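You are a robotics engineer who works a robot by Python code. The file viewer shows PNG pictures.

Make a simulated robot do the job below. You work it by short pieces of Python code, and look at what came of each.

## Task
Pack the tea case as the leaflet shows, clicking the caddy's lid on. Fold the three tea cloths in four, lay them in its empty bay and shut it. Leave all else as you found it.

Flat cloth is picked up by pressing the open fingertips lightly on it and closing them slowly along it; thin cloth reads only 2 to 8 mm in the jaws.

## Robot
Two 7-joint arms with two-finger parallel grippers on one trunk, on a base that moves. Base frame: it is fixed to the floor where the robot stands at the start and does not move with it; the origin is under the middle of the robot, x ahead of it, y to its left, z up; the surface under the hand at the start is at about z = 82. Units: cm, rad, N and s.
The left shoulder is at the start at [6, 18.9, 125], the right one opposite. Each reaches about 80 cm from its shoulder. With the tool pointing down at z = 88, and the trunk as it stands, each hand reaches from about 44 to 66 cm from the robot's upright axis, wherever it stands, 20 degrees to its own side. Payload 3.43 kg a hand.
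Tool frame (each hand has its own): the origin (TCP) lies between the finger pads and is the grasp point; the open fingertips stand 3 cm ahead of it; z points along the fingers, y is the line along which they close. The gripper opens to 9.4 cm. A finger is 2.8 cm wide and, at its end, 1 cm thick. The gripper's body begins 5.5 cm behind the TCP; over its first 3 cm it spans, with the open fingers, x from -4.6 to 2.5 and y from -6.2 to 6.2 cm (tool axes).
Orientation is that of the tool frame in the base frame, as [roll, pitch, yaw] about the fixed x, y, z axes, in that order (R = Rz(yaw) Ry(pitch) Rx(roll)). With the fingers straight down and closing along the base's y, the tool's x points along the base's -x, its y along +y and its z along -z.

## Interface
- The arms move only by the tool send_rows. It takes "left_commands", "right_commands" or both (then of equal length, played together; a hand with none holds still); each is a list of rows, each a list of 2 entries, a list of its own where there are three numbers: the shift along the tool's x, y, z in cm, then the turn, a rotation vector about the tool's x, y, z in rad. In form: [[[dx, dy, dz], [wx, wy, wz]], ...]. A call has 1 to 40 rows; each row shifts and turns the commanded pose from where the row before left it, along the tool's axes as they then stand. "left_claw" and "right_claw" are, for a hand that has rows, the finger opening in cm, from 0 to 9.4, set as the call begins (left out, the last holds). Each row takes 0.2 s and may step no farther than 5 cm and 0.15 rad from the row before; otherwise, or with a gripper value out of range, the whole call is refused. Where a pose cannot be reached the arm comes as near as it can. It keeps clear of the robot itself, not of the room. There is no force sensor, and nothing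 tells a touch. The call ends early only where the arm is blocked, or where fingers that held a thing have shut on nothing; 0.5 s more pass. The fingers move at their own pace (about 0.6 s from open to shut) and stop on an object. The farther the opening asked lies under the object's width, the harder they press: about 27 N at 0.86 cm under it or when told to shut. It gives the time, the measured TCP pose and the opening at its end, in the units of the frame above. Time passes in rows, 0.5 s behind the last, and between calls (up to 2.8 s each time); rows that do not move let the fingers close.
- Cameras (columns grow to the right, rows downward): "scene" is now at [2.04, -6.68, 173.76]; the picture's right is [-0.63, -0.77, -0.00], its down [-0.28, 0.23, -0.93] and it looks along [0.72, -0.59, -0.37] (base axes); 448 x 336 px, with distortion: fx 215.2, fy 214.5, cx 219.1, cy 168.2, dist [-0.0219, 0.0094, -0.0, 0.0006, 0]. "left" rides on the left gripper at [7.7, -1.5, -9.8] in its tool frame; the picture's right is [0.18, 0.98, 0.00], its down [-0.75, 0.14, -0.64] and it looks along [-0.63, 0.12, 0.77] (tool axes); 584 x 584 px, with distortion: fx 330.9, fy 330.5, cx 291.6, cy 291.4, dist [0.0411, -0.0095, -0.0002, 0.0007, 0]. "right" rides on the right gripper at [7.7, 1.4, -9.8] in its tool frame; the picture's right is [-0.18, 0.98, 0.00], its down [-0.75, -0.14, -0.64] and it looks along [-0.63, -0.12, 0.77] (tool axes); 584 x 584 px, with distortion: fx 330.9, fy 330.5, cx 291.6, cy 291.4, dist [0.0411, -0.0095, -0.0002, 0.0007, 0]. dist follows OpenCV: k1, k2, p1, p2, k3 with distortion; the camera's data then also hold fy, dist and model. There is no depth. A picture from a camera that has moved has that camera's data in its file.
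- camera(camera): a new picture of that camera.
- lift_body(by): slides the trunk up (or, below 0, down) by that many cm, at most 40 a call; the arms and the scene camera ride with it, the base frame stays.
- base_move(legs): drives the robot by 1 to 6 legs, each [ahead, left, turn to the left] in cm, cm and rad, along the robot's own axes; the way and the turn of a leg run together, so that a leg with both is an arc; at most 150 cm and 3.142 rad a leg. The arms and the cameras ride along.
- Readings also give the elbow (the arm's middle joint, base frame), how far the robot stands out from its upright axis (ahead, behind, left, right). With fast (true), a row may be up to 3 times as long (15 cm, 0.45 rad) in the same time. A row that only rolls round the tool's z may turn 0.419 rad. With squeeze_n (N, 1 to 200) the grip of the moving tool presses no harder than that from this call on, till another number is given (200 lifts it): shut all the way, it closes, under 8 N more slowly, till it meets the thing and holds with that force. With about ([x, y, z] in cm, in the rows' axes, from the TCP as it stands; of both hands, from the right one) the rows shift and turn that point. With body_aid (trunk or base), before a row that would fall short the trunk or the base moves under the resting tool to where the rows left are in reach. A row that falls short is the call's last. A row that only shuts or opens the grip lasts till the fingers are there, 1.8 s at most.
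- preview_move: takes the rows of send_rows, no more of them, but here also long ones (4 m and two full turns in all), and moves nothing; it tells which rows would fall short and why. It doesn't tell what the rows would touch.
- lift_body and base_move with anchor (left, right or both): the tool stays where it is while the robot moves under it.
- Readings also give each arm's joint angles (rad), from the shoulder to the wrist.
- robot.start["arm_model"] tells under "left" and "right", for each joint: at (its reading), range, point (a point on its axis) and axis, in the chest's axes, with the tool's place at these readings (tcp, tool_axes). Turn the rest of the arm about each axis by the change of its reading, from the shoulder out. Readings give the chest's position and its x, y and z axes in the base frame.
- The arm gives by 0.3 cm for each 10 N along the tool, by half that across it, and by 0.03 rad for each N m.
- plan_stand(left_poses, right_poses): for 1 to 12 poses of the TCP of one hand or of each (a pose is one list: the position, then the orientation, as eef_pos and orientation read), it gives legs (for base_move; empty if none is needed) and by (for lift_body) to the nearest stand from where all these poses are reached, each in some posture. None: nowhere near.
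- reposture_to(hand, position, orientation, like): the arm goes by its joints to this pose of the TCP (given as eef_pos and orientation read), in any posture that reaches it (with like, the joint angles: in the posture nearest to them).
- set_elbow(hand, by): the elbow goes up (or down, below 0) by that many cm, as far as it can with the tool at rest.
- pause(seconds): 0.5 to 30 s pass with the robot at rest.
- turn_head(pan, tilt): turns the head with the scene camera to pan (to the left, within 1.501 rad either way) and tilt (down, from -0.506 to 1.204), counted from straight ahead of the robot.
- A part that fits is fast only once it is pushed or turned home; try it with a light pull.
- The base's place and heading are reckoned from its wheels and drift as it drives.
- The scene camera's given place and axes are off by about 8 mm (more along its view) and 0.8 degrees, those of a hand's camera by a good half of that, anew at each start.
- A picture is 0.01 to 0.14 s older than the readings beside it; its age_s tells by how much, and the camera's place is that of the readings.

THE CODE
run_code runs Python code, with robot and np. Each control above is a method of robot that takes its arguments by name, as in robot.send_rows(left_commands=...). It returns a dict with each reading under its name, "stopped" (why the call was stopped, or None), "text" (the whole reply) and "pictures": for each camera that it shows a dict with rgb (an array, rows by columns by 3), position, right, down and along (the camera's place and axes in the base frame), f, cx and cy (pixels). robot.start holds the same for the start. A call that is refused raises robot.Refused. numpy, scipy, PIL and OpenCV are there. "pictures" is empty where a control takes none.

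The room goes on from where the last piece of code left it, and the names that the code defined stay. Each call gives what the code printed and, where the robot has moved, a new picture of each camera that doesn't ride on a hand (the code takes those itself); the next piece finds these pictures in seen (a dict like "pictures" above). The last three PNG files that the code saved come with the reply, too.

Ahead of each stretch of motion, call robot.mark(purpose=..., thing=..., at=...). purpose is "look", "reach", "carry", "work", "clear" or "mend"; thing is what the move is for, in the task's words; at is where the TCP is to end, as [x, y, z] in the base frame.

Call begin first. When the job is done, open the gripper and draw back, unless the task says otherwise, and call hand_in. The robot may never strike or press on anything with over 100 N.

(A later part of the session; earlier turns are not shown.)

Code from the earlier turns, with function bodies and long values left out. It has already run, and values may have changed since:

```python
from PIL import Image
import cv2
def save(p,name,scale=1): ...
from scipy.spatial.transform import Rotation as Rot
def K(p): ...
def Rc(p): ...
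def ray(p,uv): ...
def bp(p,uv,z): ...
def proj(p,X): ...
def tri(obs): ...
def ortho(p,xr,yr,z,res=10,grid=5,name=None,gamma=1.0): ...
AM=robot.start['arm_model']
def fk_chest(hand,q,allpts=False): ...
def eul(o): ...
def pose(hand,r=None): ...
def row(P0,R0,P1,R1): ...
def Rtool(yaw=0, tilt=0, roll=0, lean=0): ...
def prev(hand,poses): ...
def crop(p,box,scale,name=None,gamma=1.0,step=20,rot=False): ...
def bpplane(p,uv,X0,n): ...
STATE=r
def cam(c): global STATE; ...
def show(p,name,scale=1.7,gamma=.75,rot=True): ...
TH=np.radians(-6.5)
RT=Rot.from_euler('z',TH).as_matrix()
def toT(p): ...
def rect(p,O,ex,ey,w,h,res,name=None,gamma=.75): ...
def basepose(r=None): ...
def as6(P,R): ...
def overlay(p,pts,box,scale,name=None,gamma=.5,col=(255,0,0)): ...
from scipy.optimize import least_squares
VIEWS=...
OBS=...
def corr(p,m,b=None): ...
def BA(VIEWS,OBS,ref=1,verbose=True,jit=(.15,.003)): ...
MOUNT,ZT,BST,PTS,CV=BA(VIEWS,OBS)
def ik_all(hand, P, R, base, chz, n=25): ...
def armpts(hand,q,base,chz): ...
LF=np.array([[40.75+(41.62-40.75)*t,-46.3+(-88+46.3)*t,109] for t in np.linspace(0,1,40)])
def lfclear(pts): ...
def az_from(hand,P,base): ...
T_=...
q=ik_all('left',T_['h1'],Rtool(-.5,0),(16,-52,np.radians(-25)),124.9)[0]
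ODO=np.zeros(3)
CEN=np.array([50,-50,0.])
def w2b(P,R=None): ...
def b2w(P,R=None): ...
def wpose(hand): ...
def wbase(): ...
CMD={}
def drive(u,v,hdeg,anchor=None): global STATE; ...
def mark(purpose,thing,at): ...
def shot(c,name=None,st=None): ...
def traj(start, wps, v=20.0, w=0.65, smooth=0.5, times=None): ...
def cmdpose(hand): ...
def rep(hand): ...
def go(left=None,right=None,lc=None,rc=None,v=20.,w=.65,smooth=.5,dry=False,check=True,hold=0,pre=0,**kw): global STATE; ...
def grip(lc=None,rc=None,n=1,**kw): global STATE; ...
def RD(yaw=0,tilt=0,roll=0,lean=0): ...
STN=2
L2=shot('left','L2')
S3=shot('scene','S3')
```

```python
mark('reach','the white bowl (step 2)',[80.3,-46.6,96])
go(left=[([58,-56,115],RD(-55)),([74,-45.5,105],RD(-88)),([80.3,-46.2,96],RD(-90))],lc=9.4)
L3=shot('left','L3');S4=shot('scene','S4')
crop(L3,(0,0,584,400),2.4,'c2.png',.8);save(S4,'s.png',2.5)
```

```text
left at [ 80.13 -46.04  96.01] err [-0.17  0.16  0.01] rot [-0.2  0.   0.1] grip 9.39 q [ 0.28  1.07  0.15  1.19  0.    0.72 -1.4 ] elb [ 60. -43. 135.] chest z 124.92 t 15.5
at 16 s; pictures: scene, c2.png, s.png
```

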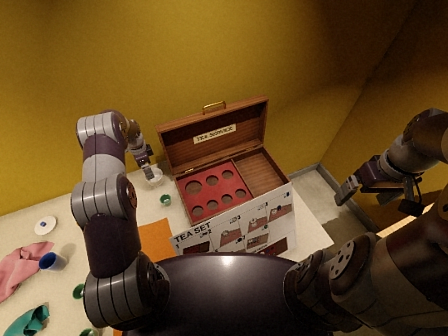

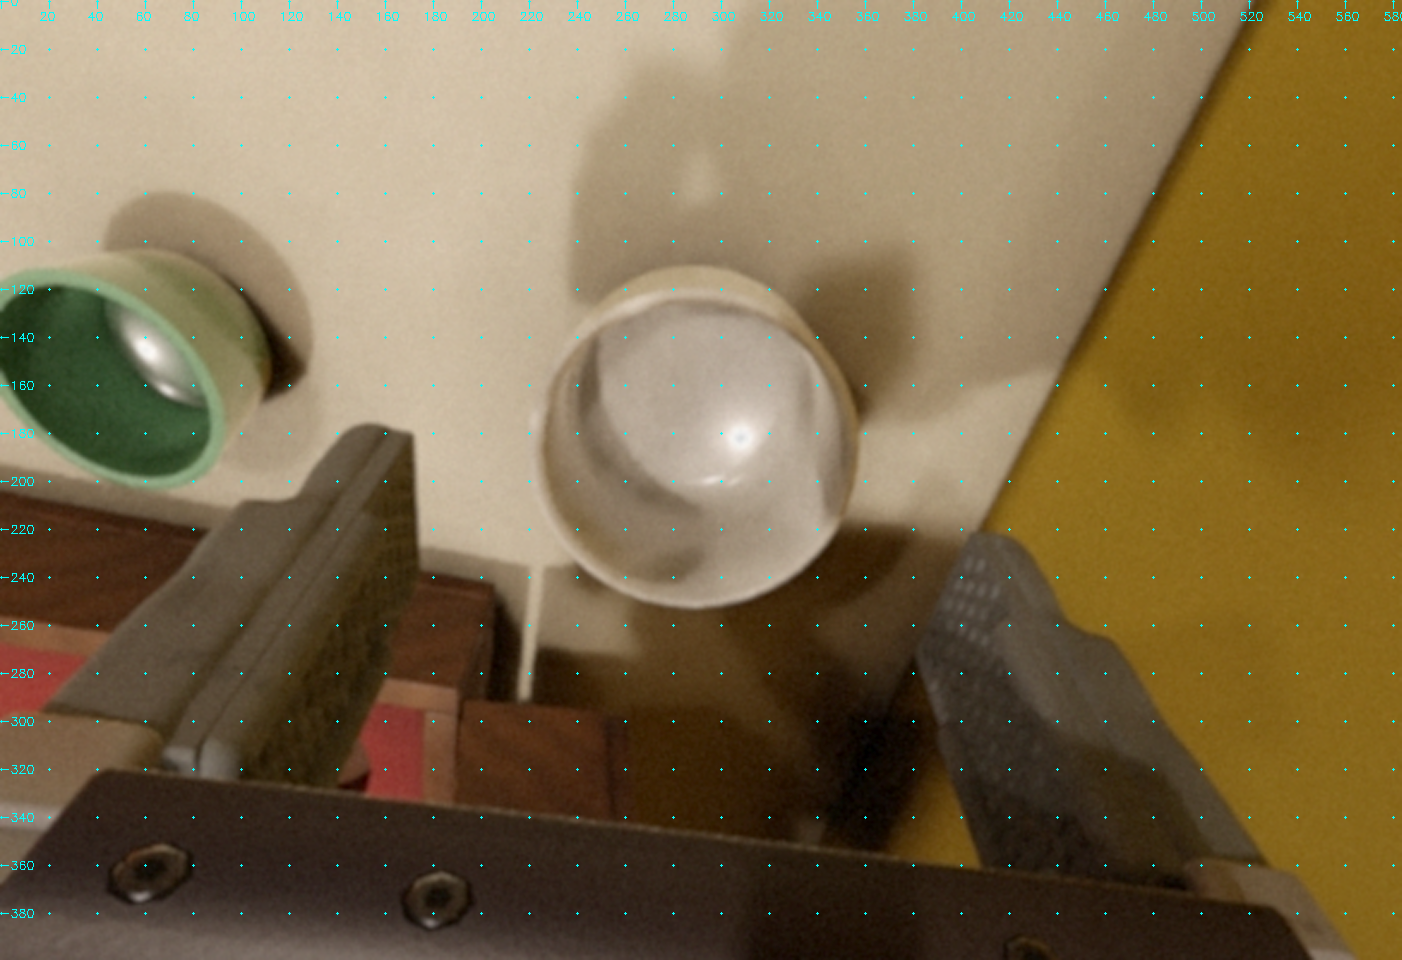

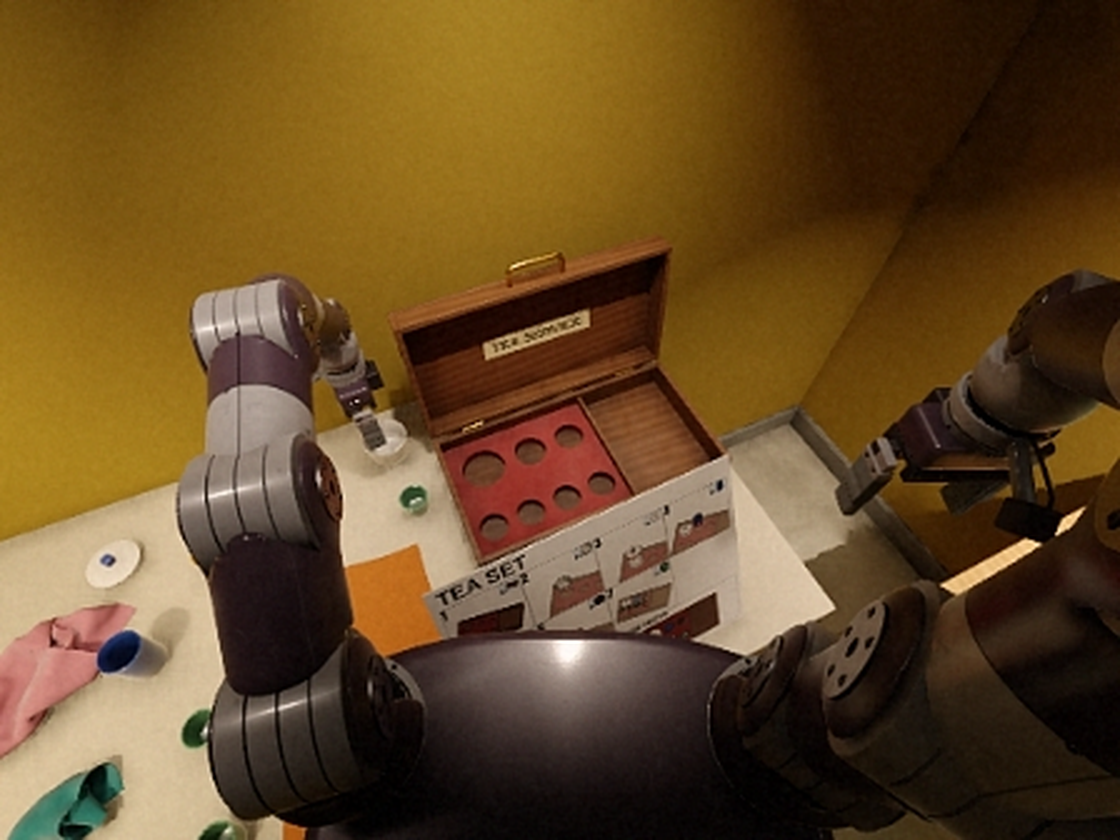

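```python
from scipy.ndimage import map_coordinates, gaussian_filter
def circ(c,r,n=72,a0=0,a1=360):
    a=np.radians(np.linspace(a0,a1,n,endpoint=False));return np.c_[c[0]+r*np.cos(a),c[1]+r*np.sin(a),np.full(n,c[2])]
def fitcirc(obs,c0,r0,fixz=None,fixr=None):
    # obs: list of (view, uv list); distance measured in pixels
    def un(x): return np.array([x[0],x[1],x[2] if fixz is None else fixz]),(x[3] if fixr is None else fixr)
    def res(x):
        c,r=un(x);out=[]
        for p,uv in obs:
            X=bp(p,uv,c[2]).reshape(-1,3);d=X[:,:2]-c[:2];n=np.linalg.norm(d,axis=1)
            Y=np.c_[c[:2]+d/n[:,None]*r,np.full(len(d),c[2])]
            t=np.c_[-d[:,1],d[:,0],0*n]/n[:,None];a=proj(p,Y);tt=proj(p,Y+.01*t)-a;tt/=np.linalg.norm(tt,axis=1)[:,None]
            e=np.array(uv)-a;out+=list(e[:,0]*tt[:,1]-e[:,1]*tt[:,0])
        return np.r_[out,1e-3*(x[2]-c0[2]),1e-3*(x[3]-r0)]
    s=least_squares(res,[*c0,r0],loss='soft_l1',f_scale=.7);c,r=un(s.x)
    return c,r,float(np.sqrt(np.mean(res(s.x)**2)))
def edges(p,c,r,rng=4,n=60,a0=0,a1=360,chan=None,sign=0,sig=.8,thr=3):
    im=p['rgb'].astype(float)
    if chan is not None: im=(im@np.array(chan,float))[...,None]
    im=gaussian_filter(im,(sig,sig,0));X=circ(c,r,n,a0,a1);uv=proj(p,X);uo=proj(p,circ(c,r+.02,n,a0,a1));ut=proj(p,circ(c,r,n,a0+.5,a1+.5))
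    out=[]
    for a,b,t in zip(uv,uo,ut):
        if not(3<a[0]<im.shape[1]-4 and 3<a[1]<im.shape[0]-4): continue
        t=t-a;nn=np.array([t[1],-t[0]]);nn/=np.linalg.norm(nn)
        if nn@(b-a)<0: nn=-nn
        s=np.arange(-rng,rng+.01,.25);q=a+s[:,None]*nn
        v=np.array([map_coordinates(im[...,k],[q[:,1],q[:,0]],order=1,mode='nearest') for k in range(im.shape[2])]).T
        g=np.gradient(gaussian_filter(v,(2,0)),axis=0)*4
        g=np.linalg.norm(g,axis=1) if sign==0 else sign*g[:,0]
        k=np.argmax(g)
        if 0<k<len(s)-1 and g[k]>thr: out.append(q[k])
    return np.array(out)
def autoc(ps,c,r,fixz=None,fixr=None,rngs=(5,3,2),**kw):
    for rng in rngs:
        obs=[]
        for p in ps:
            k=dict(kw)
            if isinstance(p,tuple): k['a0'],k['a1']=p[1:];p=p[0]
            e=edges(p,c,r,rng,**k)
            if len(e)>3: obs.append((p,e))
        c,r,e=fitcirc(obs,c,r,fixz,fixr)
    return c,r,e,obs
def drawc(p,circs,box,scale,name=None,gamma=.8,pts=None):
    im=crop(p,box,scale,None,gamma)
    for c,r in circs:
        for uv in proj(p,circ(c,r,48)): cv2.circle(im,(int((uv[0]-box[0]+.5)*scale),int((uv[1]-box[1]+.5)*scale)),1,(0,0,255),-1)
    if pts is not None:
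        for uv in pts: cv2.circle(im,(int((uv[0]-box[0]+.5)*scale),int((uv[1]-box[1]+.5)*scale)),2,(255,0,0),-1)
    if name: Image.fromarray(im).save(name)
    return im
HO={'h1':((67.5,-61.1),3.7),'h2':((67.2,-70),2.85),'h3':((66.9,-77.9),2.65),'c1':((56.1,-58.3),2.4),'c2':((55.9,-65.1),2.4),'c3':((55.7,-71.8),2.4),'c4':((55.4,-78.5),2.4)}
cL1=CV['L1'];cR1=CV['R1']
RED=(1,-1,0)
def cen(p,c,r,z=85,**kw):
    c,r,e,obs=autoc([p],np.array([*c[:2],z]),r,fixz=z,**kw);return tuple(proj(p,c)[0]),c,r,e
for n,(c,r_) in HO.items():
    o={}
    for vn,p in (('L1',cL1),('L2',L2),('S4',S4)):
        if (vn=='L1' and n[0]=='c') or (vn=='L2' and n=='h1'): continue
        uv,cc,rr,e=cen(p,c,r_,chan=RED,sign=1,rngs=(4,3,2) if vn[0]=='L' else (2.5,2));o[vn]=uv;print(n,vn,cc.round(2),round(rr,2),round(e,2))
    OBS[n]=(None,o)
OBS['h3'][1]['R1']=OBS.pop('hole3')[1]['R1'] if 'hole3' in OBS else (391.3,311)
uv,cc,rr,e=cen(L3,(66.8,-47.6),2.35,86.3,chan=RED,sign=1,a0=-150,a1=30);print('cupA L3',cc,rr,e)
crop(S4,(140,80,340,270),6,'c1.png',.8,step=10);
```

```text
h1 L1 [ 67.68 -60.84  85.  ] 3.75 0.12
h1 S4 [ 67.55 -61.44  85.  ] 3.74 0.12
h2 L1 [ 67.51 -69.9   85.  ] 2.86 0.09
h2 L2 [ 67.18 -70.07  85.  ] 2.86 0.11
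h2 S4 [ 67.18 -70.45  85.  ] 2.83 0.1
h3 L1 [ 67.4  -77.77  85.  ] 2.66 0.14
h3 L2 [ 66.93 -77.91  85.  ] 2.66 0.1
h3 S4 [ 67.   -78.24  85.  ] 2.54 0.1
c1 L2 [ 56.14 -58.31  85.  ] 2.39 0.13
c1 S4 [ 56.27 -58.79  85.  ] 2.34 0.13
c2 L2 [ 55.9  -65.05  85.  ] 2.39 0.1
c2 S4 [ 56.02 -65.47  85.  ] 2.33 0.1
c3 L2 [ 55.66 -71.77  85.  ] 2.38 0.13
c3 S4 [ 55.79 -72.23  85.  ] 2.32 0.1
c4 L2 [ 55.44 -78.5   85.  ] 2.38 0.11
c4 S4 [ 55.58 -78.9   85.  ] 2.29 0.11
cupA L3 [ 66.38050777 -48.05805163  86.3       ] 2.5692318744617944 0.15897087985445002
at 16 s; pictures: c1.png
```

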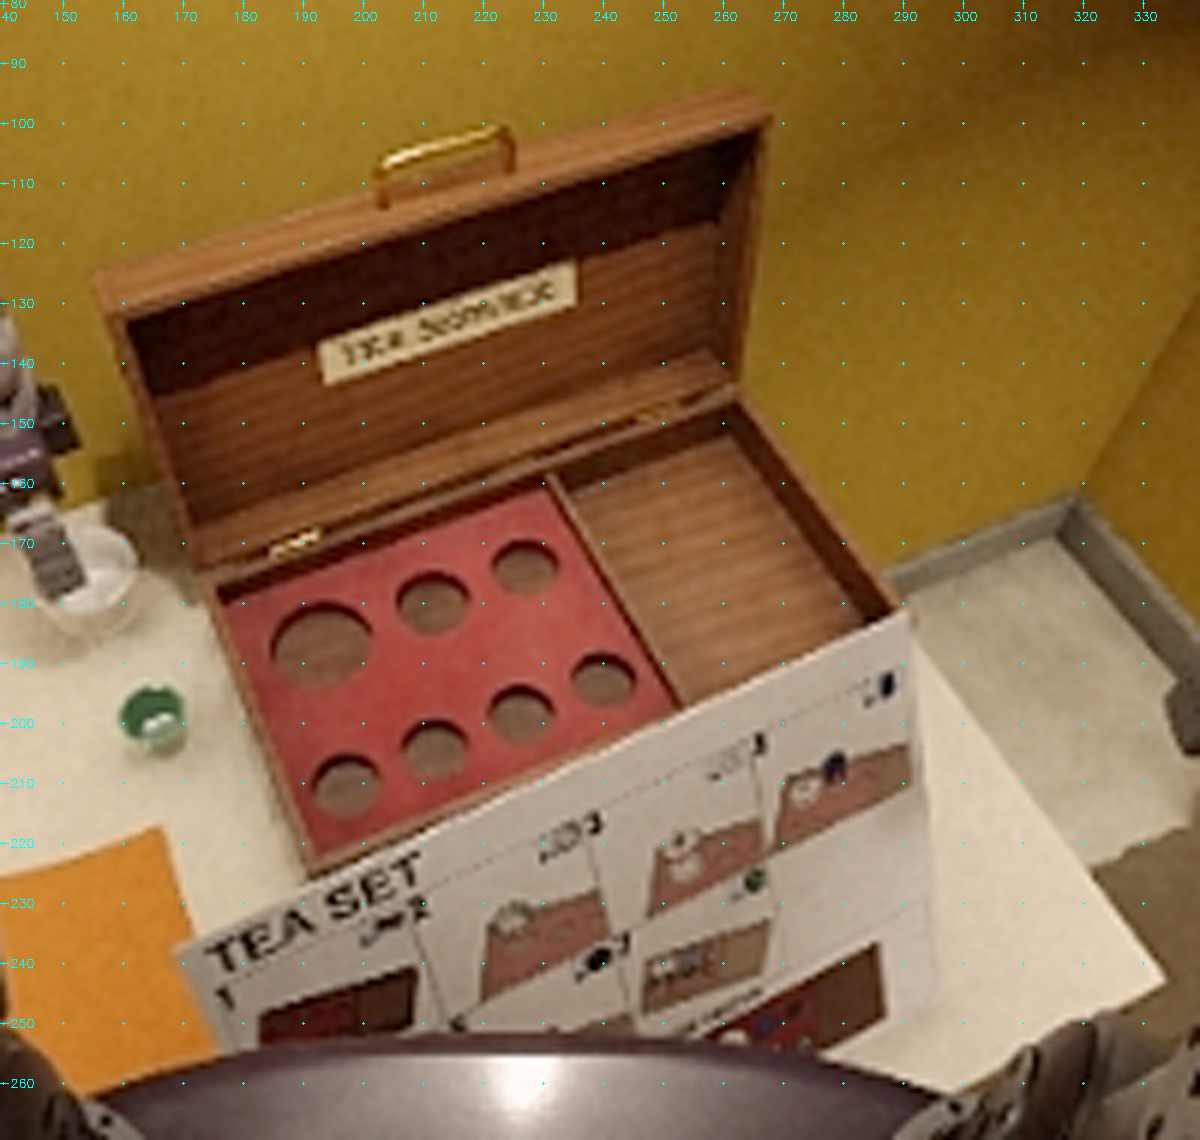

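```python
def add(n,z=None,**kw):
    if n not in OBS: OBS[n]=(z,{})
    OBS[n][1].update(kw)
add('cupA',L3=uv,L2=(505.5,222),S4=(165.2,198))
add('oFR',L2=(516.5,162),S4=(166.5,217))
add('lfTR',L2=(18.5,197),S4=(291.3,181.5))
add('lfTL',S4=(168,237))
add('tabNR',S4=(333.7,243))
add('caseFRt',L2=(81,200.5))
add('caseBR',S4=(262.5,144.5))
add('p4blue',L2=(113.8,68.5),S4=(278.5,207.3))
add('caseBLt',L3=(191,286),S4=(174,177),S2=(214.5,141.5))
add('caseBLb',0,L3=(205.5,243))
add('caseFLt',L2=(479,104.3))
OBS.pop('caseFLt')
add('lidTL',S4=(155,125),S0=(371,98.5))
add('lidTRf',S4=(268,99.3),S2=(325,96.3))
add('divB',L2=(273,308),R1=(368.5,342.5),S4=(231,158.7))
c,r_,e,obs=autoc([L3],np.array([80.3,-46.6,86.5]),4.1,fixz=86.5,rngs=(8,4,2));print(c,r_,e)
add('bowl',L3=tuple(proj(L3,c)[0]))
VIEWS.pop('S3',None);VIEWS.pop('R2',None)
MOUNT,ZT,BST,PTS,CV=BA(VIEWS,OBS,ref=2)
for n,X in PTS.items():
    if n[0]!='p': print(n,X.round(2))
c,r_,e,obs=autoc([CV['L3'],(CV['L2'],0,200)],PTS['bowl'],4.1,rngs=(4,2));print(c,r_,e)
a=drawc(CV['L3'],[(c,r_),((c[0],c[1],ZT),3.45)],(200,90,380,270),4,pts=obs[0][1]);b=drawc(CV['L2'],[(c,r_),((c[0],c[1],ZT),3.45)],(450,240,540,330),8,pts=obs[1][1])
Image.fromarray(np.hstack([a,b])).save('c1.png')
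```

```text
[ 80.62061992 -46.97728734  86.5       ] 4.093024523252047 0.814391112592034
cost 34.35553567928468 zt,w,g 82.27149174986268 1.3812079039091938 4.909039758356112
left [0.11 0.29 0.21] [-0.32  0.33 -0.21]
right [0.17 0.08 0.09] [ 0.19  0.37 -0.14]
scene [-0.64  0.35 -0.72] [-0.51 -0.56  0.59]
station 0 [ 0.83 -1.11] -1.6
station 1 [ 0.36 -0.07] -0.92
station 2 [-0.  0.] 0.0
large {('f', 'right', -1, -1): [0.2, 1.8]}
oNR [ 26.44 -43.56  82.4 ]
oNL [ 27.59 -17.41  82.43]
oFR [ 60.28 -45.62  82.39]
oFL [ 61.36 -19.45  82.44]
tealA [32.19 -0.71 82.31]
tealB [29.43 19.39 82.52]
tabNL [25.36 25.55 82.25]
tabNR [  20.97 -101.74   82.27]
cupA [ 66.55 -47.97  86.45]
cupB [ 83.17 -25.75  87.27]
cupC [ 45.37 -10.97  86.75]
cupD [ 31.58 -11.34  86.15]
bowl [ 80.66 -47.03  86.43]
caddy [ 71.17 -15.32  87.82]
clid [ 66.37 -22.79  83.48]
knob [79.    1.61 84.46]
lfTL [ 41.23 -46.06 108.77]
lfTR [ 41.47 -87.84 108.77]
lfBL [ 26.23 -45.96  82.53]
caseBR [  74.08 -101.49   87.22]
caseFRt [ 48.24 -99.93  88.26]
h1 [ 67.4  -61.11  85.31]
h2 [ 66.88 -70.04  85.54]
h3 [ 66.73 -77.81  85.36]
c1 [ 55.97 -58.42  85.52]
c2 [ 55.78 -65.07  85.42]
c3 [ 55.42 -71.73  85.72]
c4 [ 55.22 -78.35  85.71]
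caseBLt [ 74.86 -54.64  87.71]
caseBLb [ 74.83 -54.5   82.27]
lidTL [ 83.1  -54.98 112.03]
lidTRf [  76.9  -101.36  112.26]
divB [ 72.85 -82.94  87.14]
[ 80.59267666 -46.86097084  87.14255875] 3.9290851863319163 0.8049379663081787
at 16 s; pictures: c1.png
```

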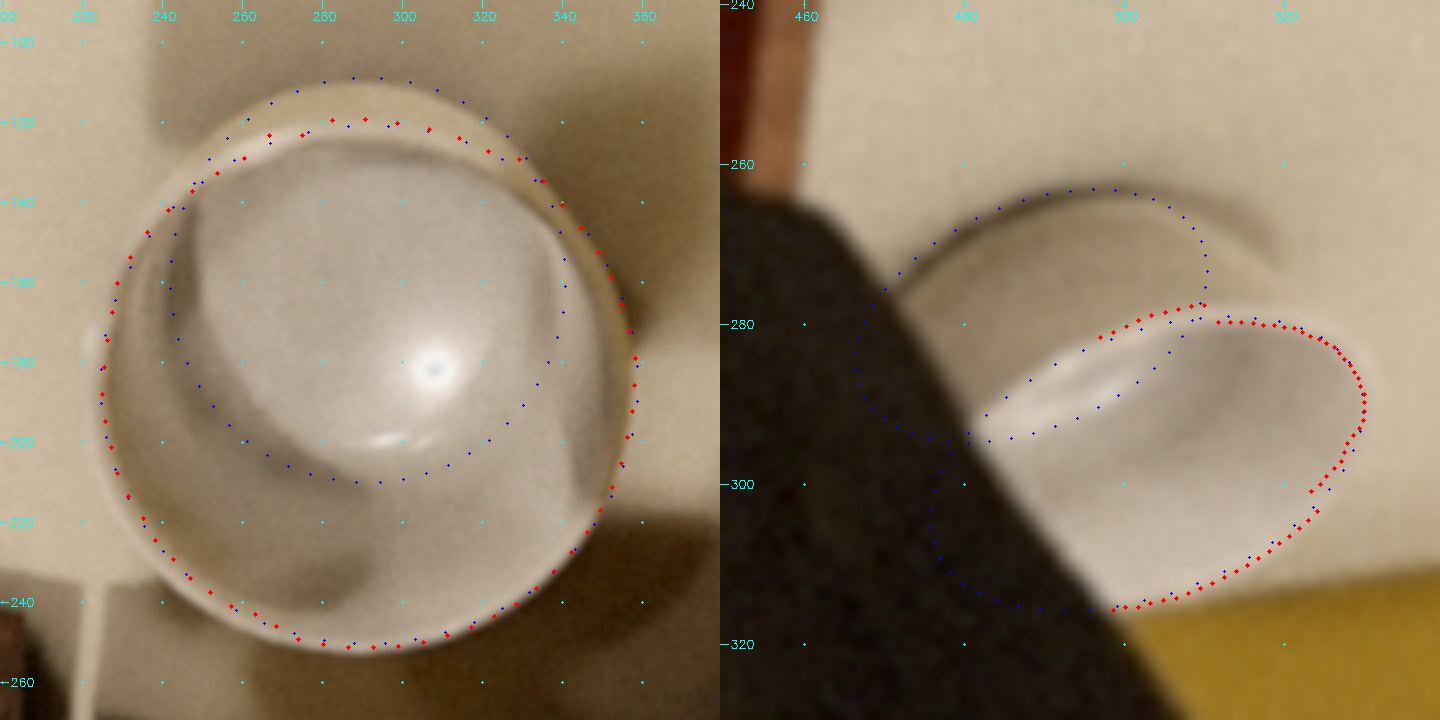

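```python
mark('reach','the white bowl (step 2)',[80.55,-46.9,87.85])
go(left=[([80.6,-46.95,92],RD(-90),10),([80.6,-46.95,87.85],RD(-90),7)],lc=9.4)
L4=shot('left')
grip(lc=0,squeeze_n=15)
L5=shot('left')
a=crop(L4,(100,130,480,420),2,None,.8);b=crop(L5,(100,130,480,420),2,None,.8);Image.fromarray(np.hstack([a,b])).save('c1.png')
```

```text
left at [ 80.44 -46.87  87.98] err [-0.16  0.08  0.13] rot [-0.2 -0.1  0.1] grip 9.39 q [ 0.26  1.3   0.15  1.02  0.    0.67 -1.39] elb [ 61. -43. 128.] chest z 124.92 t 17.6
left at [ 80.52 -46.85  87.95] err [-0.08  0.1   0.1 ] rot [-0.1  0.2  0.1] grip 7.81 q [ 0.26  1.31  0.14  1.01  0.    0.68 -1.39] elb [ 61. -43. 127.] chest z 124.92 t 18.7
at 19 s; pictures: scene, c1.png
```

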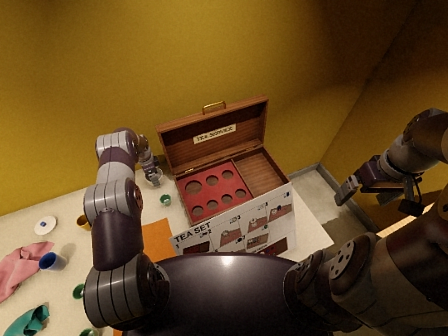

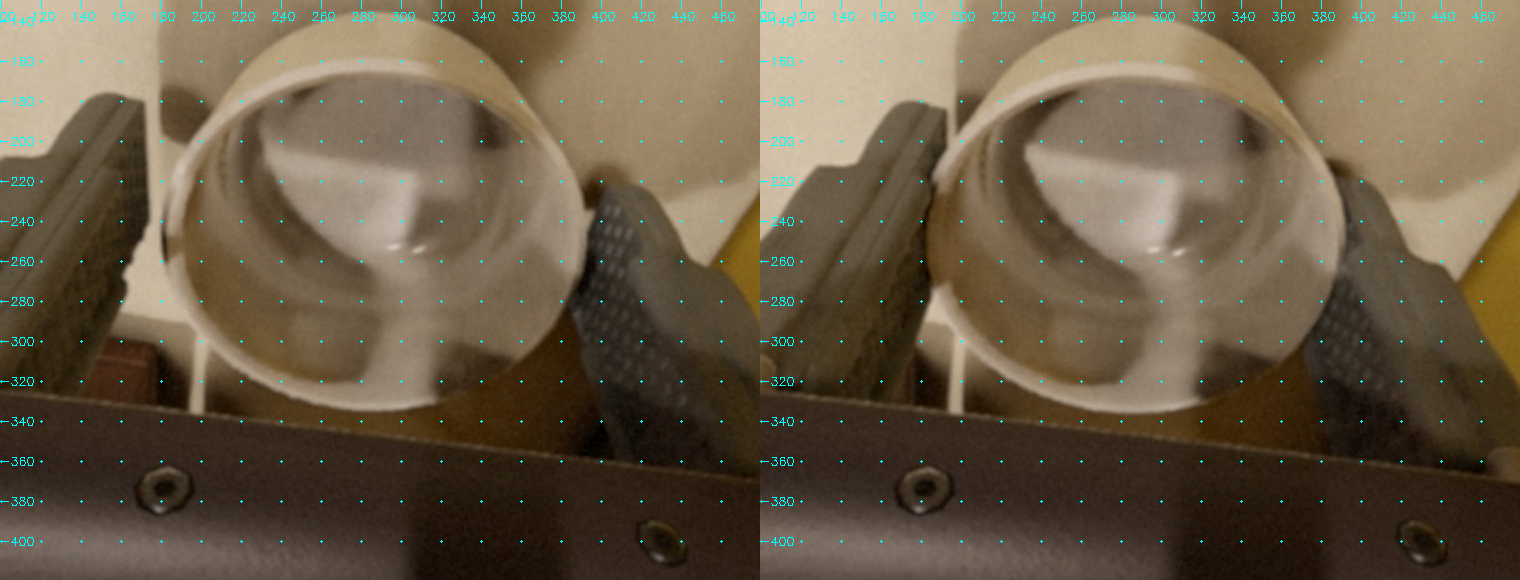

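```python
L3=corr(L3['raw'],MOUNT['left'],ODO)
pts4=[(285,158.3),(230,170),(195,203),(181.3,250),(200,295),(250,328),(292,334.5),(340,326),(375,298),(392.7,245),(375,202),(335,168)]
pts3=[(290,119.5),(255,131),(228,162),(221.5,185),(235,226),(260,246),(288,253),(325,243),(349,217),(358,180),(345,146),(320,127)]
c,r_,e=fitcirc([(L4,pts4),(L3,pts3)],np.array([80.5,-46.9,87]),4);print(c,r_,e)
c5,r5,e,_=autoc([L5],c,r_,fixz=c[2],rngs=(3,2));print(c5,r5,e)
P,R=wpose('left');print('bowl rim rel TCP',(c5-P).round(2))
mark('carry','the white bowl (step 2)',[67.35,-61.1,93.5])
go(left=[([80,-46.7,95.5],RD(-90),12),([69,-48.5,96],RD(-90)),([67.4,-61.1,95.3],RD(-90),15)])
L6=shot('left','L6')
crop(L6,(0,0,584,400),2.4,'c2.png',.8);
```

```text
code22:13: RuntimeWarning: invalid value encountered in divide
  t=np.c_[-d[:,1],d[:,0],0*n]/n[:,None];a=proj(p,Y);tt=proj(p,Y+.01*t)-a;tt/=np.linalg.norm(tt,axis=1)[:,None]
[ 80.48697369 -46.79002807  87.49183409] 3.93949749059228 1.070891425161151
[ 80.51655249 -46.79580922  87.49183409] 3.9319488296844125 0.7929857423341653
bowl rim rel TCP [-0.    0.05 -0.46]
left at [ 67.29 -61.01  95.38] err [-0.11  0.09  0.08] rot [-0.1  0.1  0.1] grip 7.81 q [-0.12  0.86  0.32  1.47  0.    0.49 -1.01] elb [ 54. -52. 138.] chest z 124.92 t 22.5
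at 22 s; pictures: scene, c2.png
```

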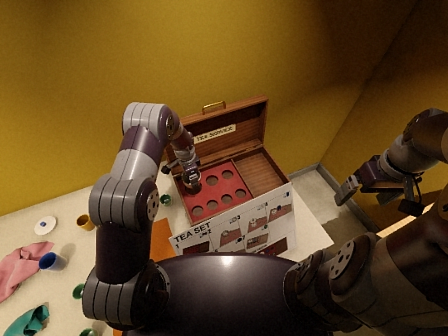

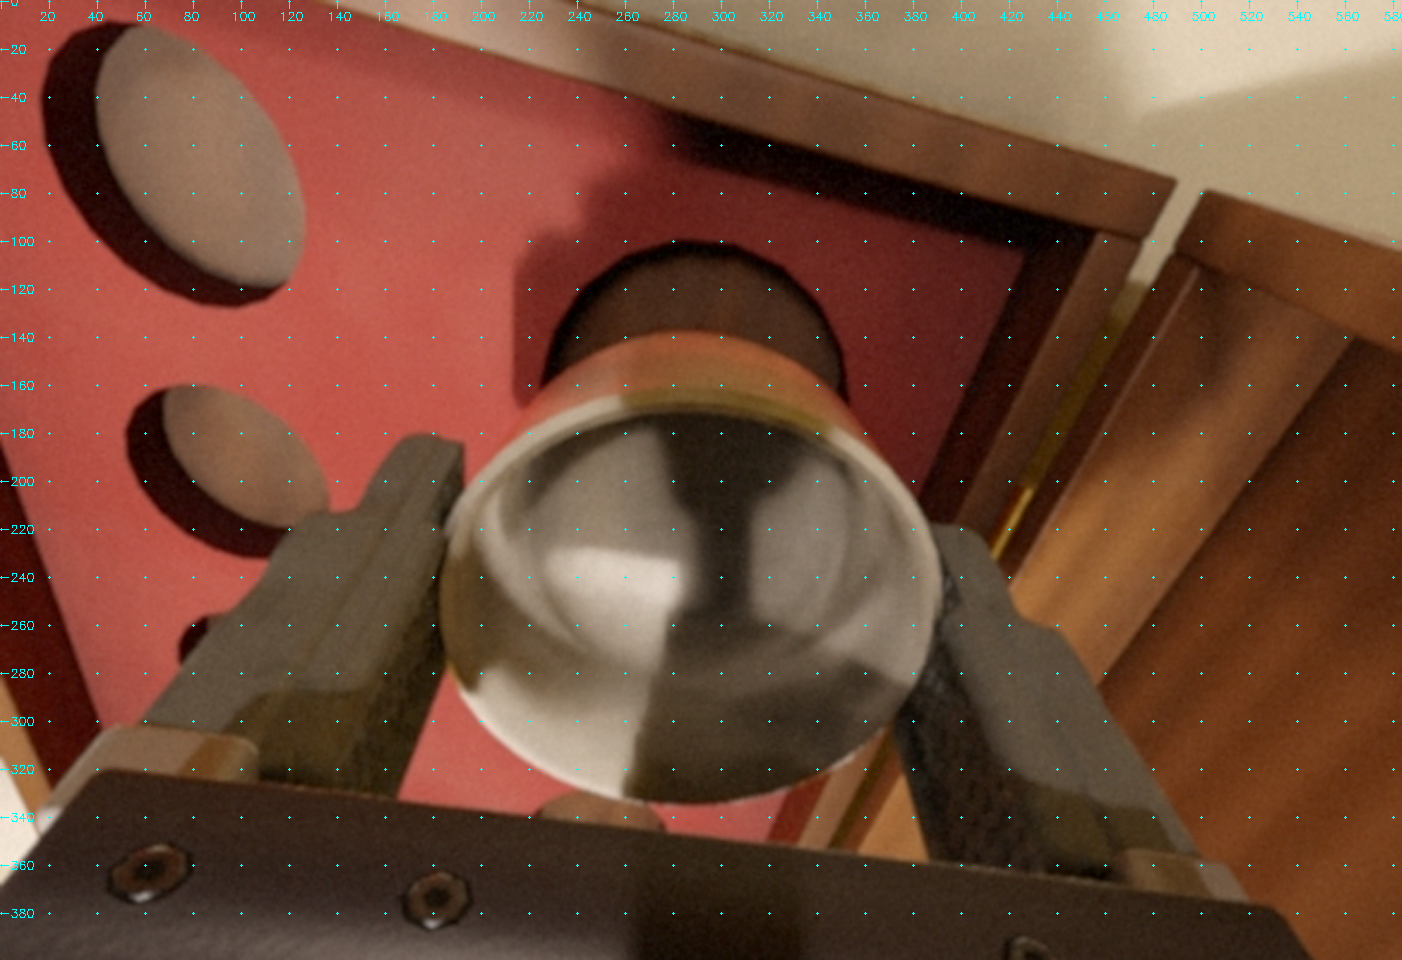

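```python
for n,kw in (('c1',{}),('c2',dict(a0=80,a1=290)),('h1',dict(a0=15,a1=165))):
    for fz,fr in ((85.4,None),(85.6,None)):
        c,r_,e,obs=autoc([L6],PTS[n],HO[n][1],fixz=fz,fixr=fr,rngs=(8,4,2),chan=RED,sign=1,**kw);print(n,c.round(2),round(r_,2),round(e,2))
    if n!='h1': add(n,L6=tuple(proj(L6,c)[0]))
add('caseBLt',L6=(489.5,74))
MOUNT,ZT,BST,PTS,CV=BA(VIEWS,OBS,ref=2)
for n in HO: print(n,PTS[n].round(2))
L6=corr(L6['raw'],MOUNT['left'],ODO)
for n,kw in (('c1',{}),('c2',dict(a0=80,a1=290)),('h1',dict(a0=15,a1=165))):
    c,r_,e,obs=autoc([L6],PTS[n],HO[n][1],fixz=85.45,rngs=(8,4,2),chan=RED,sign=1,**kw);print(n,c.round(2),round(r_,2),round(e,2))
P,R=wpose('left')
c6,r6,e,_=autoc([L6],P+[0,0,-.46],3.94,fixz=P[2]-.46,rngs=(3,2));print('rim',(c6-P).round(2),r6,e)
c7,r7,e,ob=autoc([L6],P+[0,0,-5.5],3.35,fixz=P[2]-5.5,fixr=3.35,rngs=(4,2),a0=50,a1=130);print('base',(c7-P).round(2),r7,e)
drawc(L6,[(c,r_),(c6,r6),(c7,r7)],(160,80,420,350),3.5,'c1.png');
```

```text
c1 [ 56.05 -58.31  85.4 ] 2.43 0.27
c1 [ 56.16 -58.26  85.6 ] 2.4 0.27
c2 [ 55.81 -65.    85.4 ] 2.39 0.17
c2 [ 55.92 -64.89  85.6 ] 2.37 0.17
h1 [ 67.41 -60.99  85.4 ] 3.79 0.28
h1 [ 67.4  -60.91  85.6 ] 3.75 0.28
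cost 35.16131221084892 zt,w,g 82.24909463307375 1.3781959508994586 4.898102348921463
left [0.1  0.27 0.25] [-0.36  0.35 -0.2 ]
right [0.17 0.06 0.12] [ 0.16  0.38 -0.14]
scene [-0.66  0.39 -0.73] [-0.47 -0.58  0.58]
station 0 [ 0.83 -1.06] -1.57
station 1 [ 0.37 -0.03] -0.89
station 2 [-0.  0.] 0.0
large {('f', 'right', -1, -1): [0.3, 1.8]}
h1 [ 67.49 -61.05  85.27]
h2 [ 66.98 -69.99  85.48]
h3 [ 66.81 -77.76  85.35]
c1 [ 56.07 -58.37  85.44]
c2 [ 55.83 -65.04  85.46]
c3 [ 55.51 -71.69  85.66]
c4 [ 55.31 -78.32  85.65]
c1 [ 56.1  -58.31  85.45] 2.42 0.27
c2 [ 55.86 -64.98  85.45] 2.38 0.17
h1 [ 67.41 -60.98  85.45] 3.78 0.29
rim [ 0.02  0.05 -0.46] 3.9084429472650672 0.7878044314490313
base [ 0.13 -0.12 -5.5 ] 3.35 0.7272009410674899
at 22 s; pictures: c1.png
```

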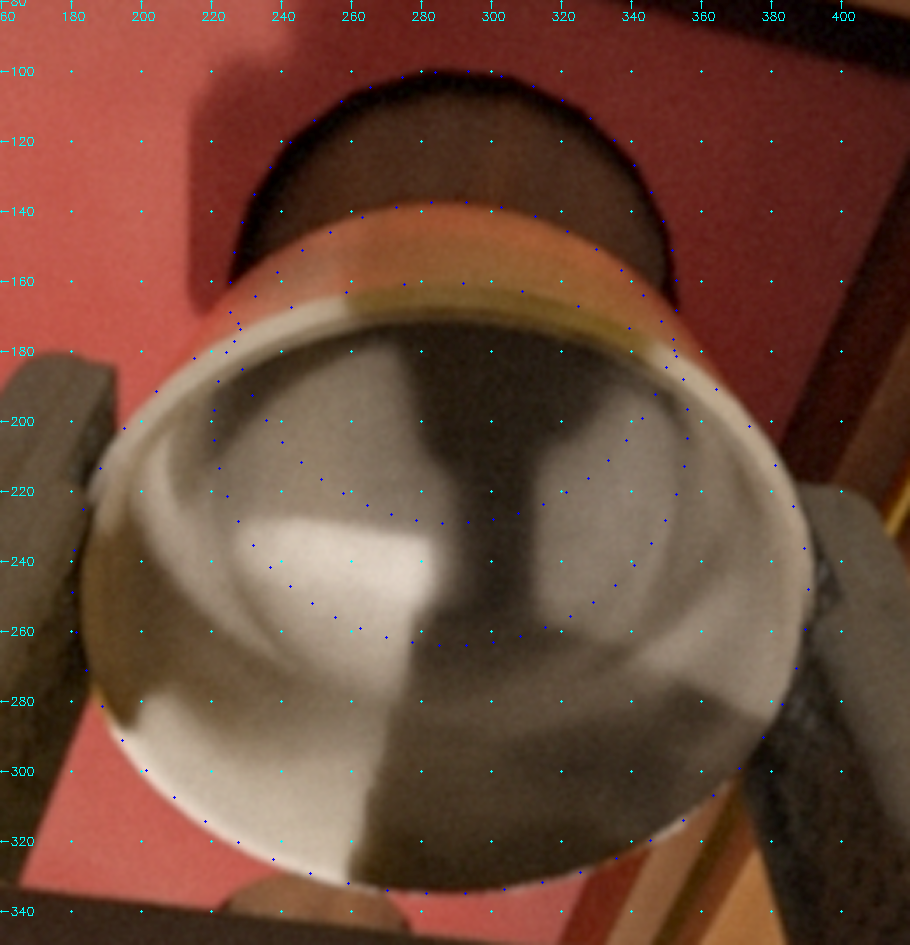

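```python
for uv,cc,rr in (([(39.5,42),(48,72),(72,102),(100,118)],(56.1,-58.31),2.42),([(67.5,175),(78,200),(105,218)],(55.86,-64.98),2.38)):
    best=min(np.arange(82,85,.02),key=lambda z:np.sum((np.linalg.norm(bp(L6,uv,z)[:,:2]-cc,axis=1)-rr)**2));print('floor',best)
ZF=best
print(bp(CV['L2'],(182,310),83.3))
```

```text
floor 83.4999999999997
floor 83.75999999999965
[  72.36341661 -100.03314205   83.3       ]
at 22 s; pictures: none, as the robot has not moved
```

```python
mark('carry','the white bowl (step 2)',[67.45,-61.05,89.1])
go(left=[([67.45,-61.05,92],RD(-90),8),([67.45,-61.05,89.0],RD(-90),4)])
L7=shot('left')
P,R=wpose('left')
c6,r6,e,_=autoc([L7],P+[0,0,-.46],3.94,fixz=P[2]-.46,rngs=(3,2));print('rim',(c6-P).round(2),r6,e)
crop(L7,(0,0,584,400),2,'c2.png',.8);
```

```text
left at [ 67.31 -60.91  89.14] err [-0.14  0.14  0.14] rot [-0.1  0.1  0.1] grip 7.81 q [-0.12  1.02  0.34  1.36  0.    0.42 -1.01] elb [ 55. -53. 133.] chest z 124.92 t 24.6
rim [-0.    0.04 -0.46] 3.924393511747643 0.7266609448037101
at 25 s; pictures: scene, c2.png
```

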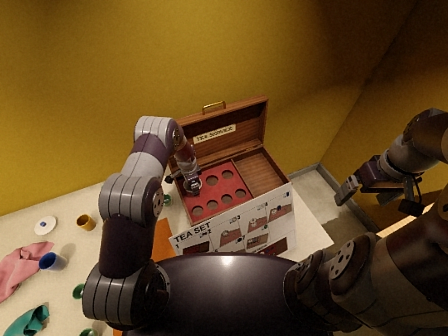

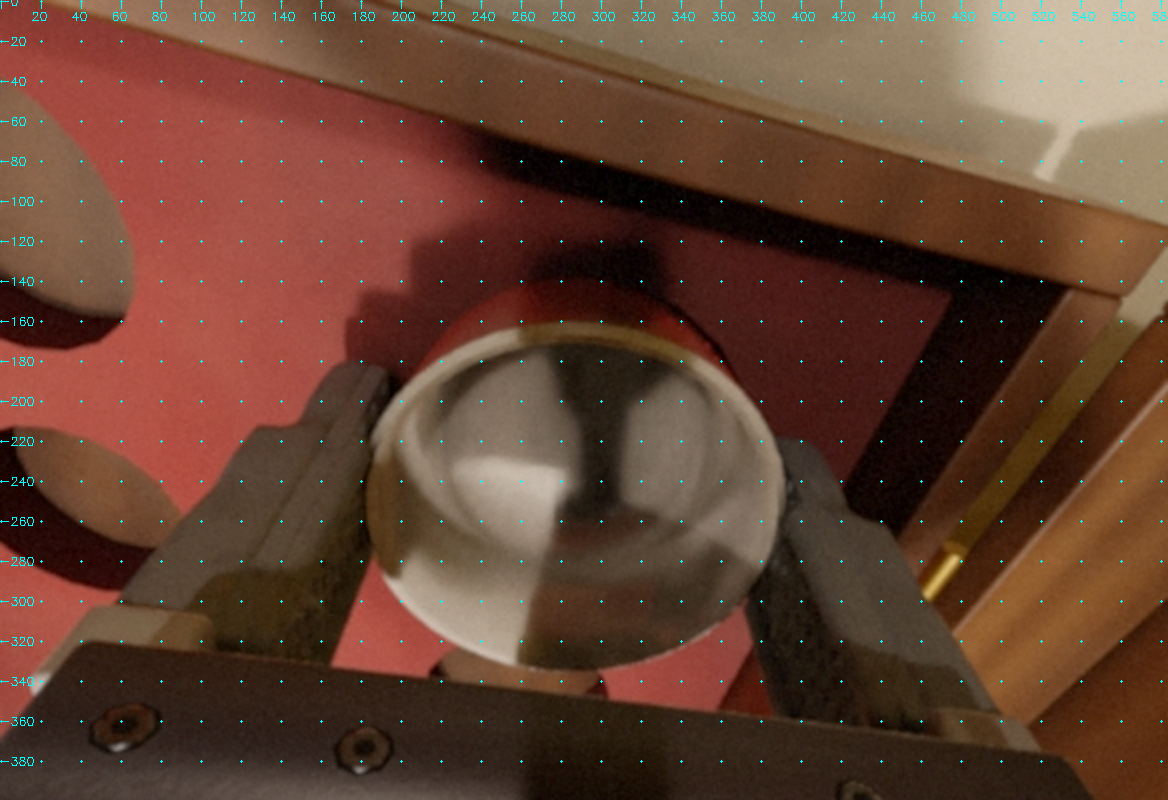

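```python
mark('clear','the white bowl (step 2)',[67.45,-61.05,97])
grip(lc=9.0)
L8=shot('left')
P,R=wpose('left')
BOWL,r6,e,_=autoc([L8],P+[0,0,-.46],3.94,fixr=3.92,rngs=(5,3,2));print('rim',BOWL.round(2),(BOWL-P).round(2),r6,e)
drawc(L8,[(BOWL,r6)],(120,100,460,380),2.5,'c1.png')
mark('reach',"the bowl's lid (step 3)",[77,0,93])
ok=go(left=[([67.4,-61,97],RD(-90),12),([68,-42,100],RD(-55,3)),([74,-8,98],RD(28,17)),([77.2,0.2,93],RD(39,20),14)],w=.7)
L9=shot('left','L9');S5=shot('scene')
crop(L9,(0,0,584,400),2.4,'c2.png',.8);save(S5,'s.png',2.5)
```

```text
left at [ 67.28 -60.97  89.07] err [-0.17  0.08  0.07] rot [-0.   0.1  0.1] grip 9.0 q [-0.12  1.02  0.34  1.36  0.    0.42 -1.01] elb [ 55. -53. 133.] chest z 124.92 t 25.1
rim [ 67.3  -60.84  88.74] [ 0.02  0.12 -0.33] 3.92 0.6522891502920677
left at [76.98  0.49 93.01] err [-0.22  0.29  0.01] rot [-0.2  0.1 -0.1] grip 9.0 q [ 1.13  1.3   0.07  0.99  0.    0.44 -0.  ] elb [ 55. -18. 129.] chest z 124.93 t 30.7
at 31 s; pictures: scene, c1.png, c2.png, s.png
```

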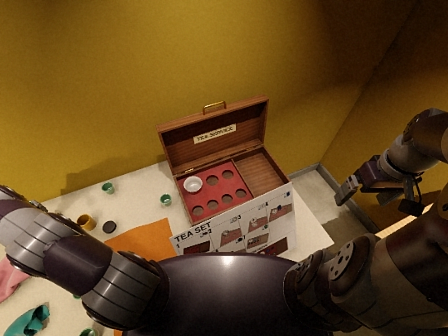

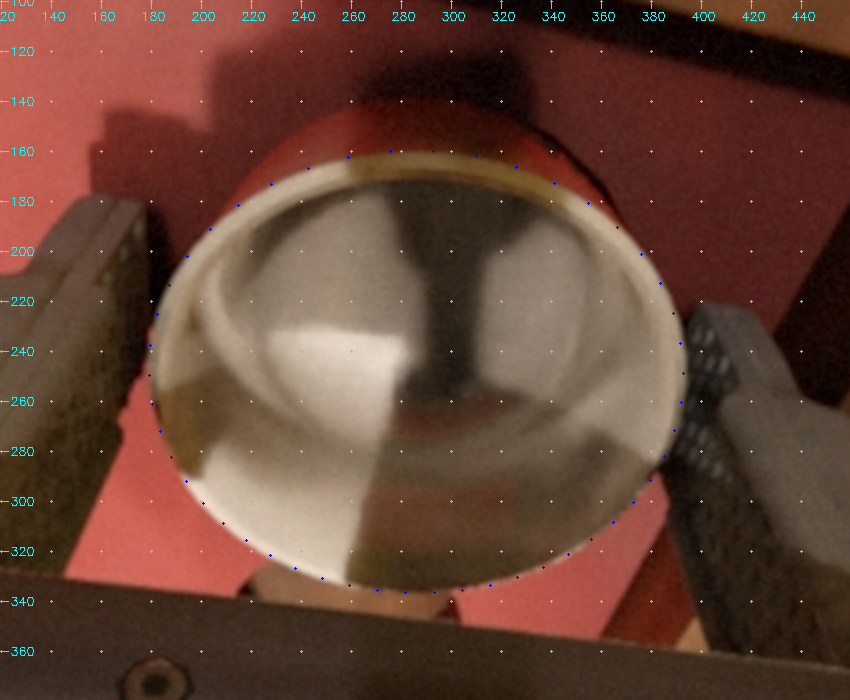

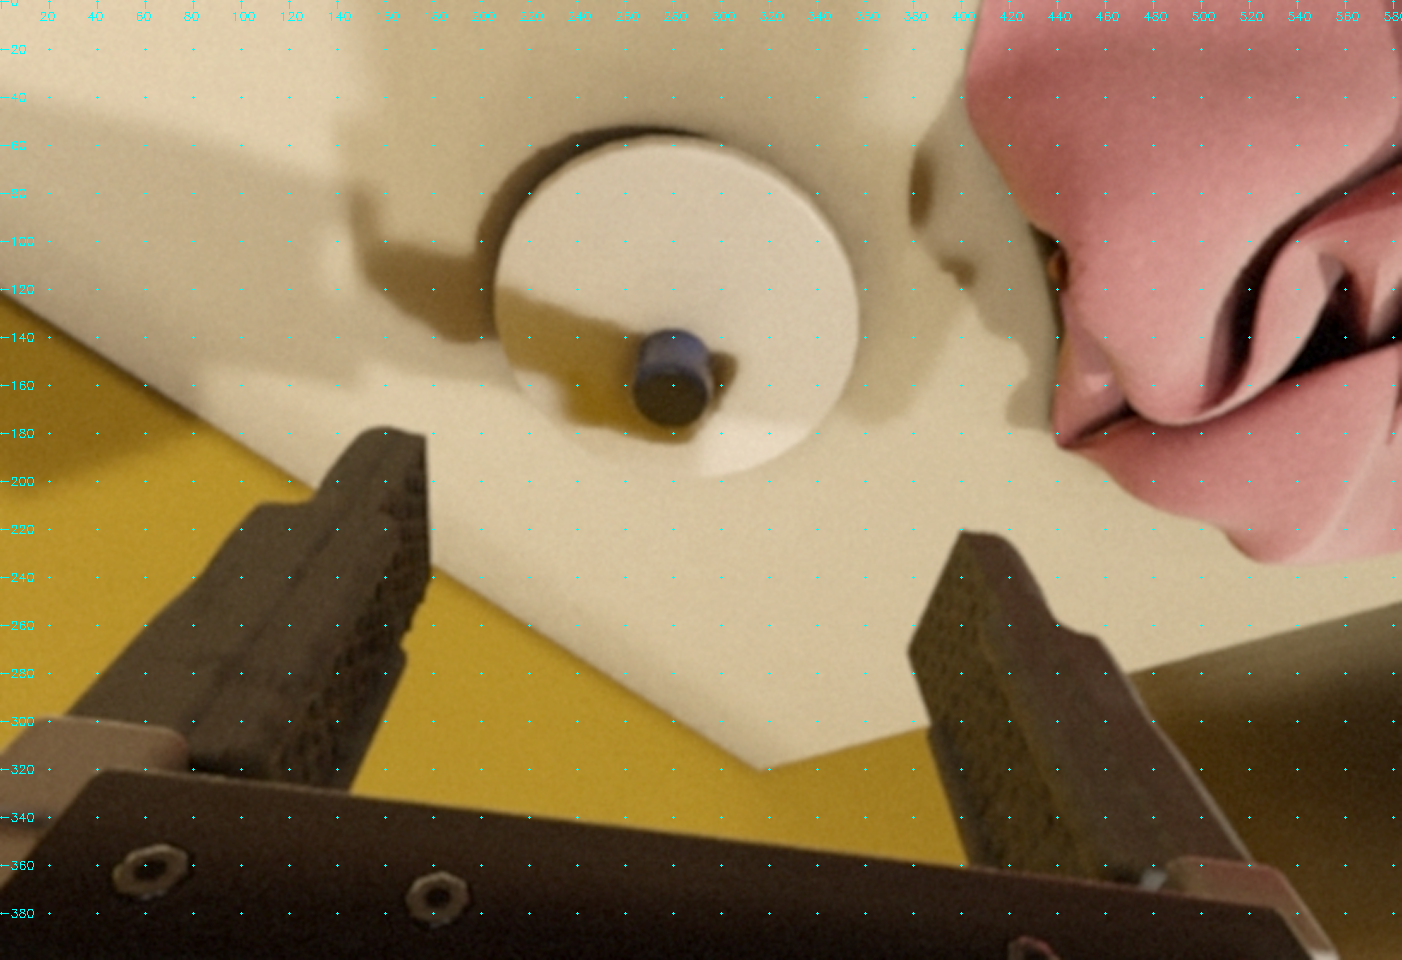

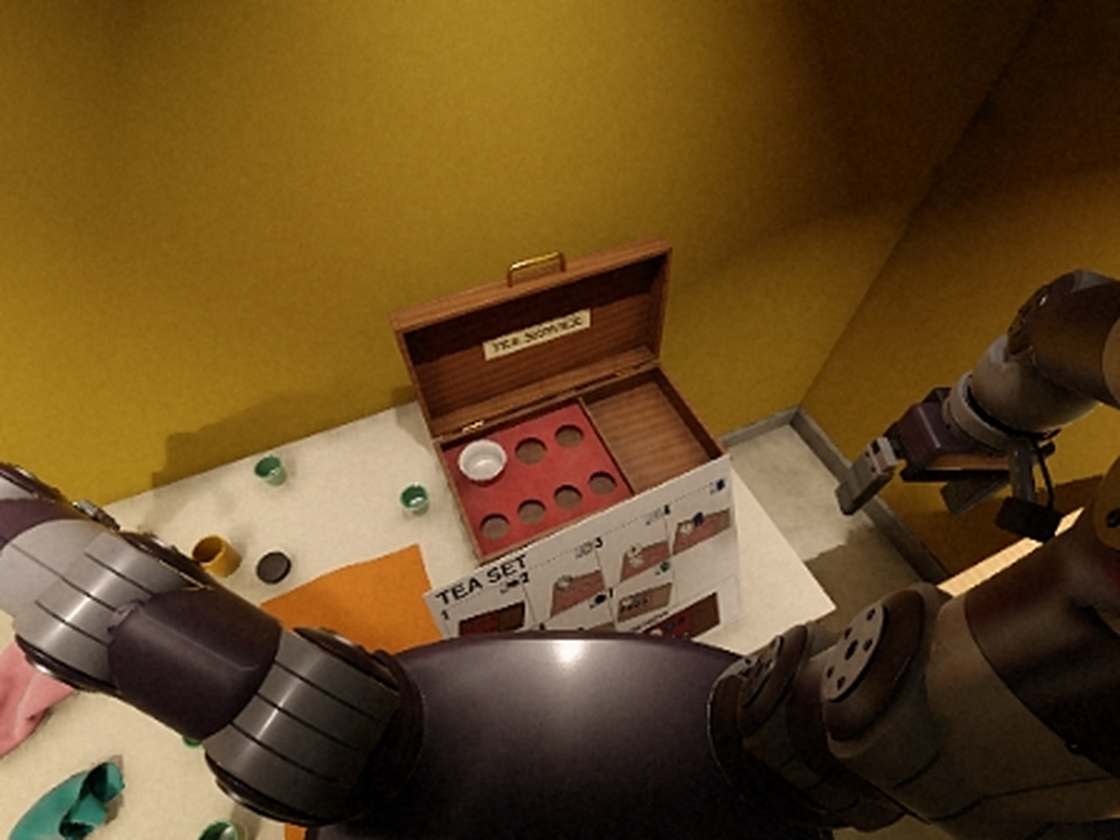

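```python
disc=[(275,58.5),(240,67),(213,95),(205.5,125),(212,155),(300,197),(330,186),(350,162),(357,132),(348,98),(320,69),(298,60.5)]
for z in (82.9,83.1,83.3,83.5):
    c,r_,e=fitcirc([(L9,disc)],np.array([79,1.6,z]),4.1,fixz=z)
    # knob top on the same axis
    zs=np.arange(83,87,.02);k=np.argmin([np.linalg.norm(proj(L9,[c[0],c[1],zz])[0]-(279.3,164.5)) for zz in zs])
    print(z,c.round(2),round(r_,2),round(e,2),'knobtop',zs[k].round(2),proj(L9,[c[0],c[1],zs[k]]).round(1), np.linalg.norm(bp(L9,(264,162),zs[k])-bp(L9,(294.5,166),zs[k])).round(2))
S3c=corr(S3['raw'],MOUNT['scene'],ODO)
print(bp(L9,(316,320),ZT),bp(L9,(0,122),ZT))
c,r_,e,_=autoc([L9,S3c],np.array([c[0],c[1],83.2]),4.1,rngs=(3,2));print(c,r_,e)
crop(L9,(190,40,380,210),6,'c1.png',1);
```

```text
82.9 [79.03  1.24 82.9 ] 4.25 0.62 knobtop 84.76 [[278.8 164.5]] 1.66
83.1 [78.93  1.14 83.1 ] 4.2 0.62 knobtop 84.94 [[278.8 164.5]] 1.64
83.3 [78.82  1.04 83.3 ] 4.15 0.62 knobtop 85.12 [[278.8 164.6]] 1.62
83.5 [78.71  0.95 83.5 ] 4.1 0.62 knobtop 85.28 [[278.8 164.3]] 1.6
[92.3968826  22.25734144 82.24909463] [91.69345728 -9.47404636 82.24909463]
[78.44158378  0.70373174 83.9540229 ] 3.9809990748414927 0.6636575743459857
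at 31 s; pictures: c1.png
```

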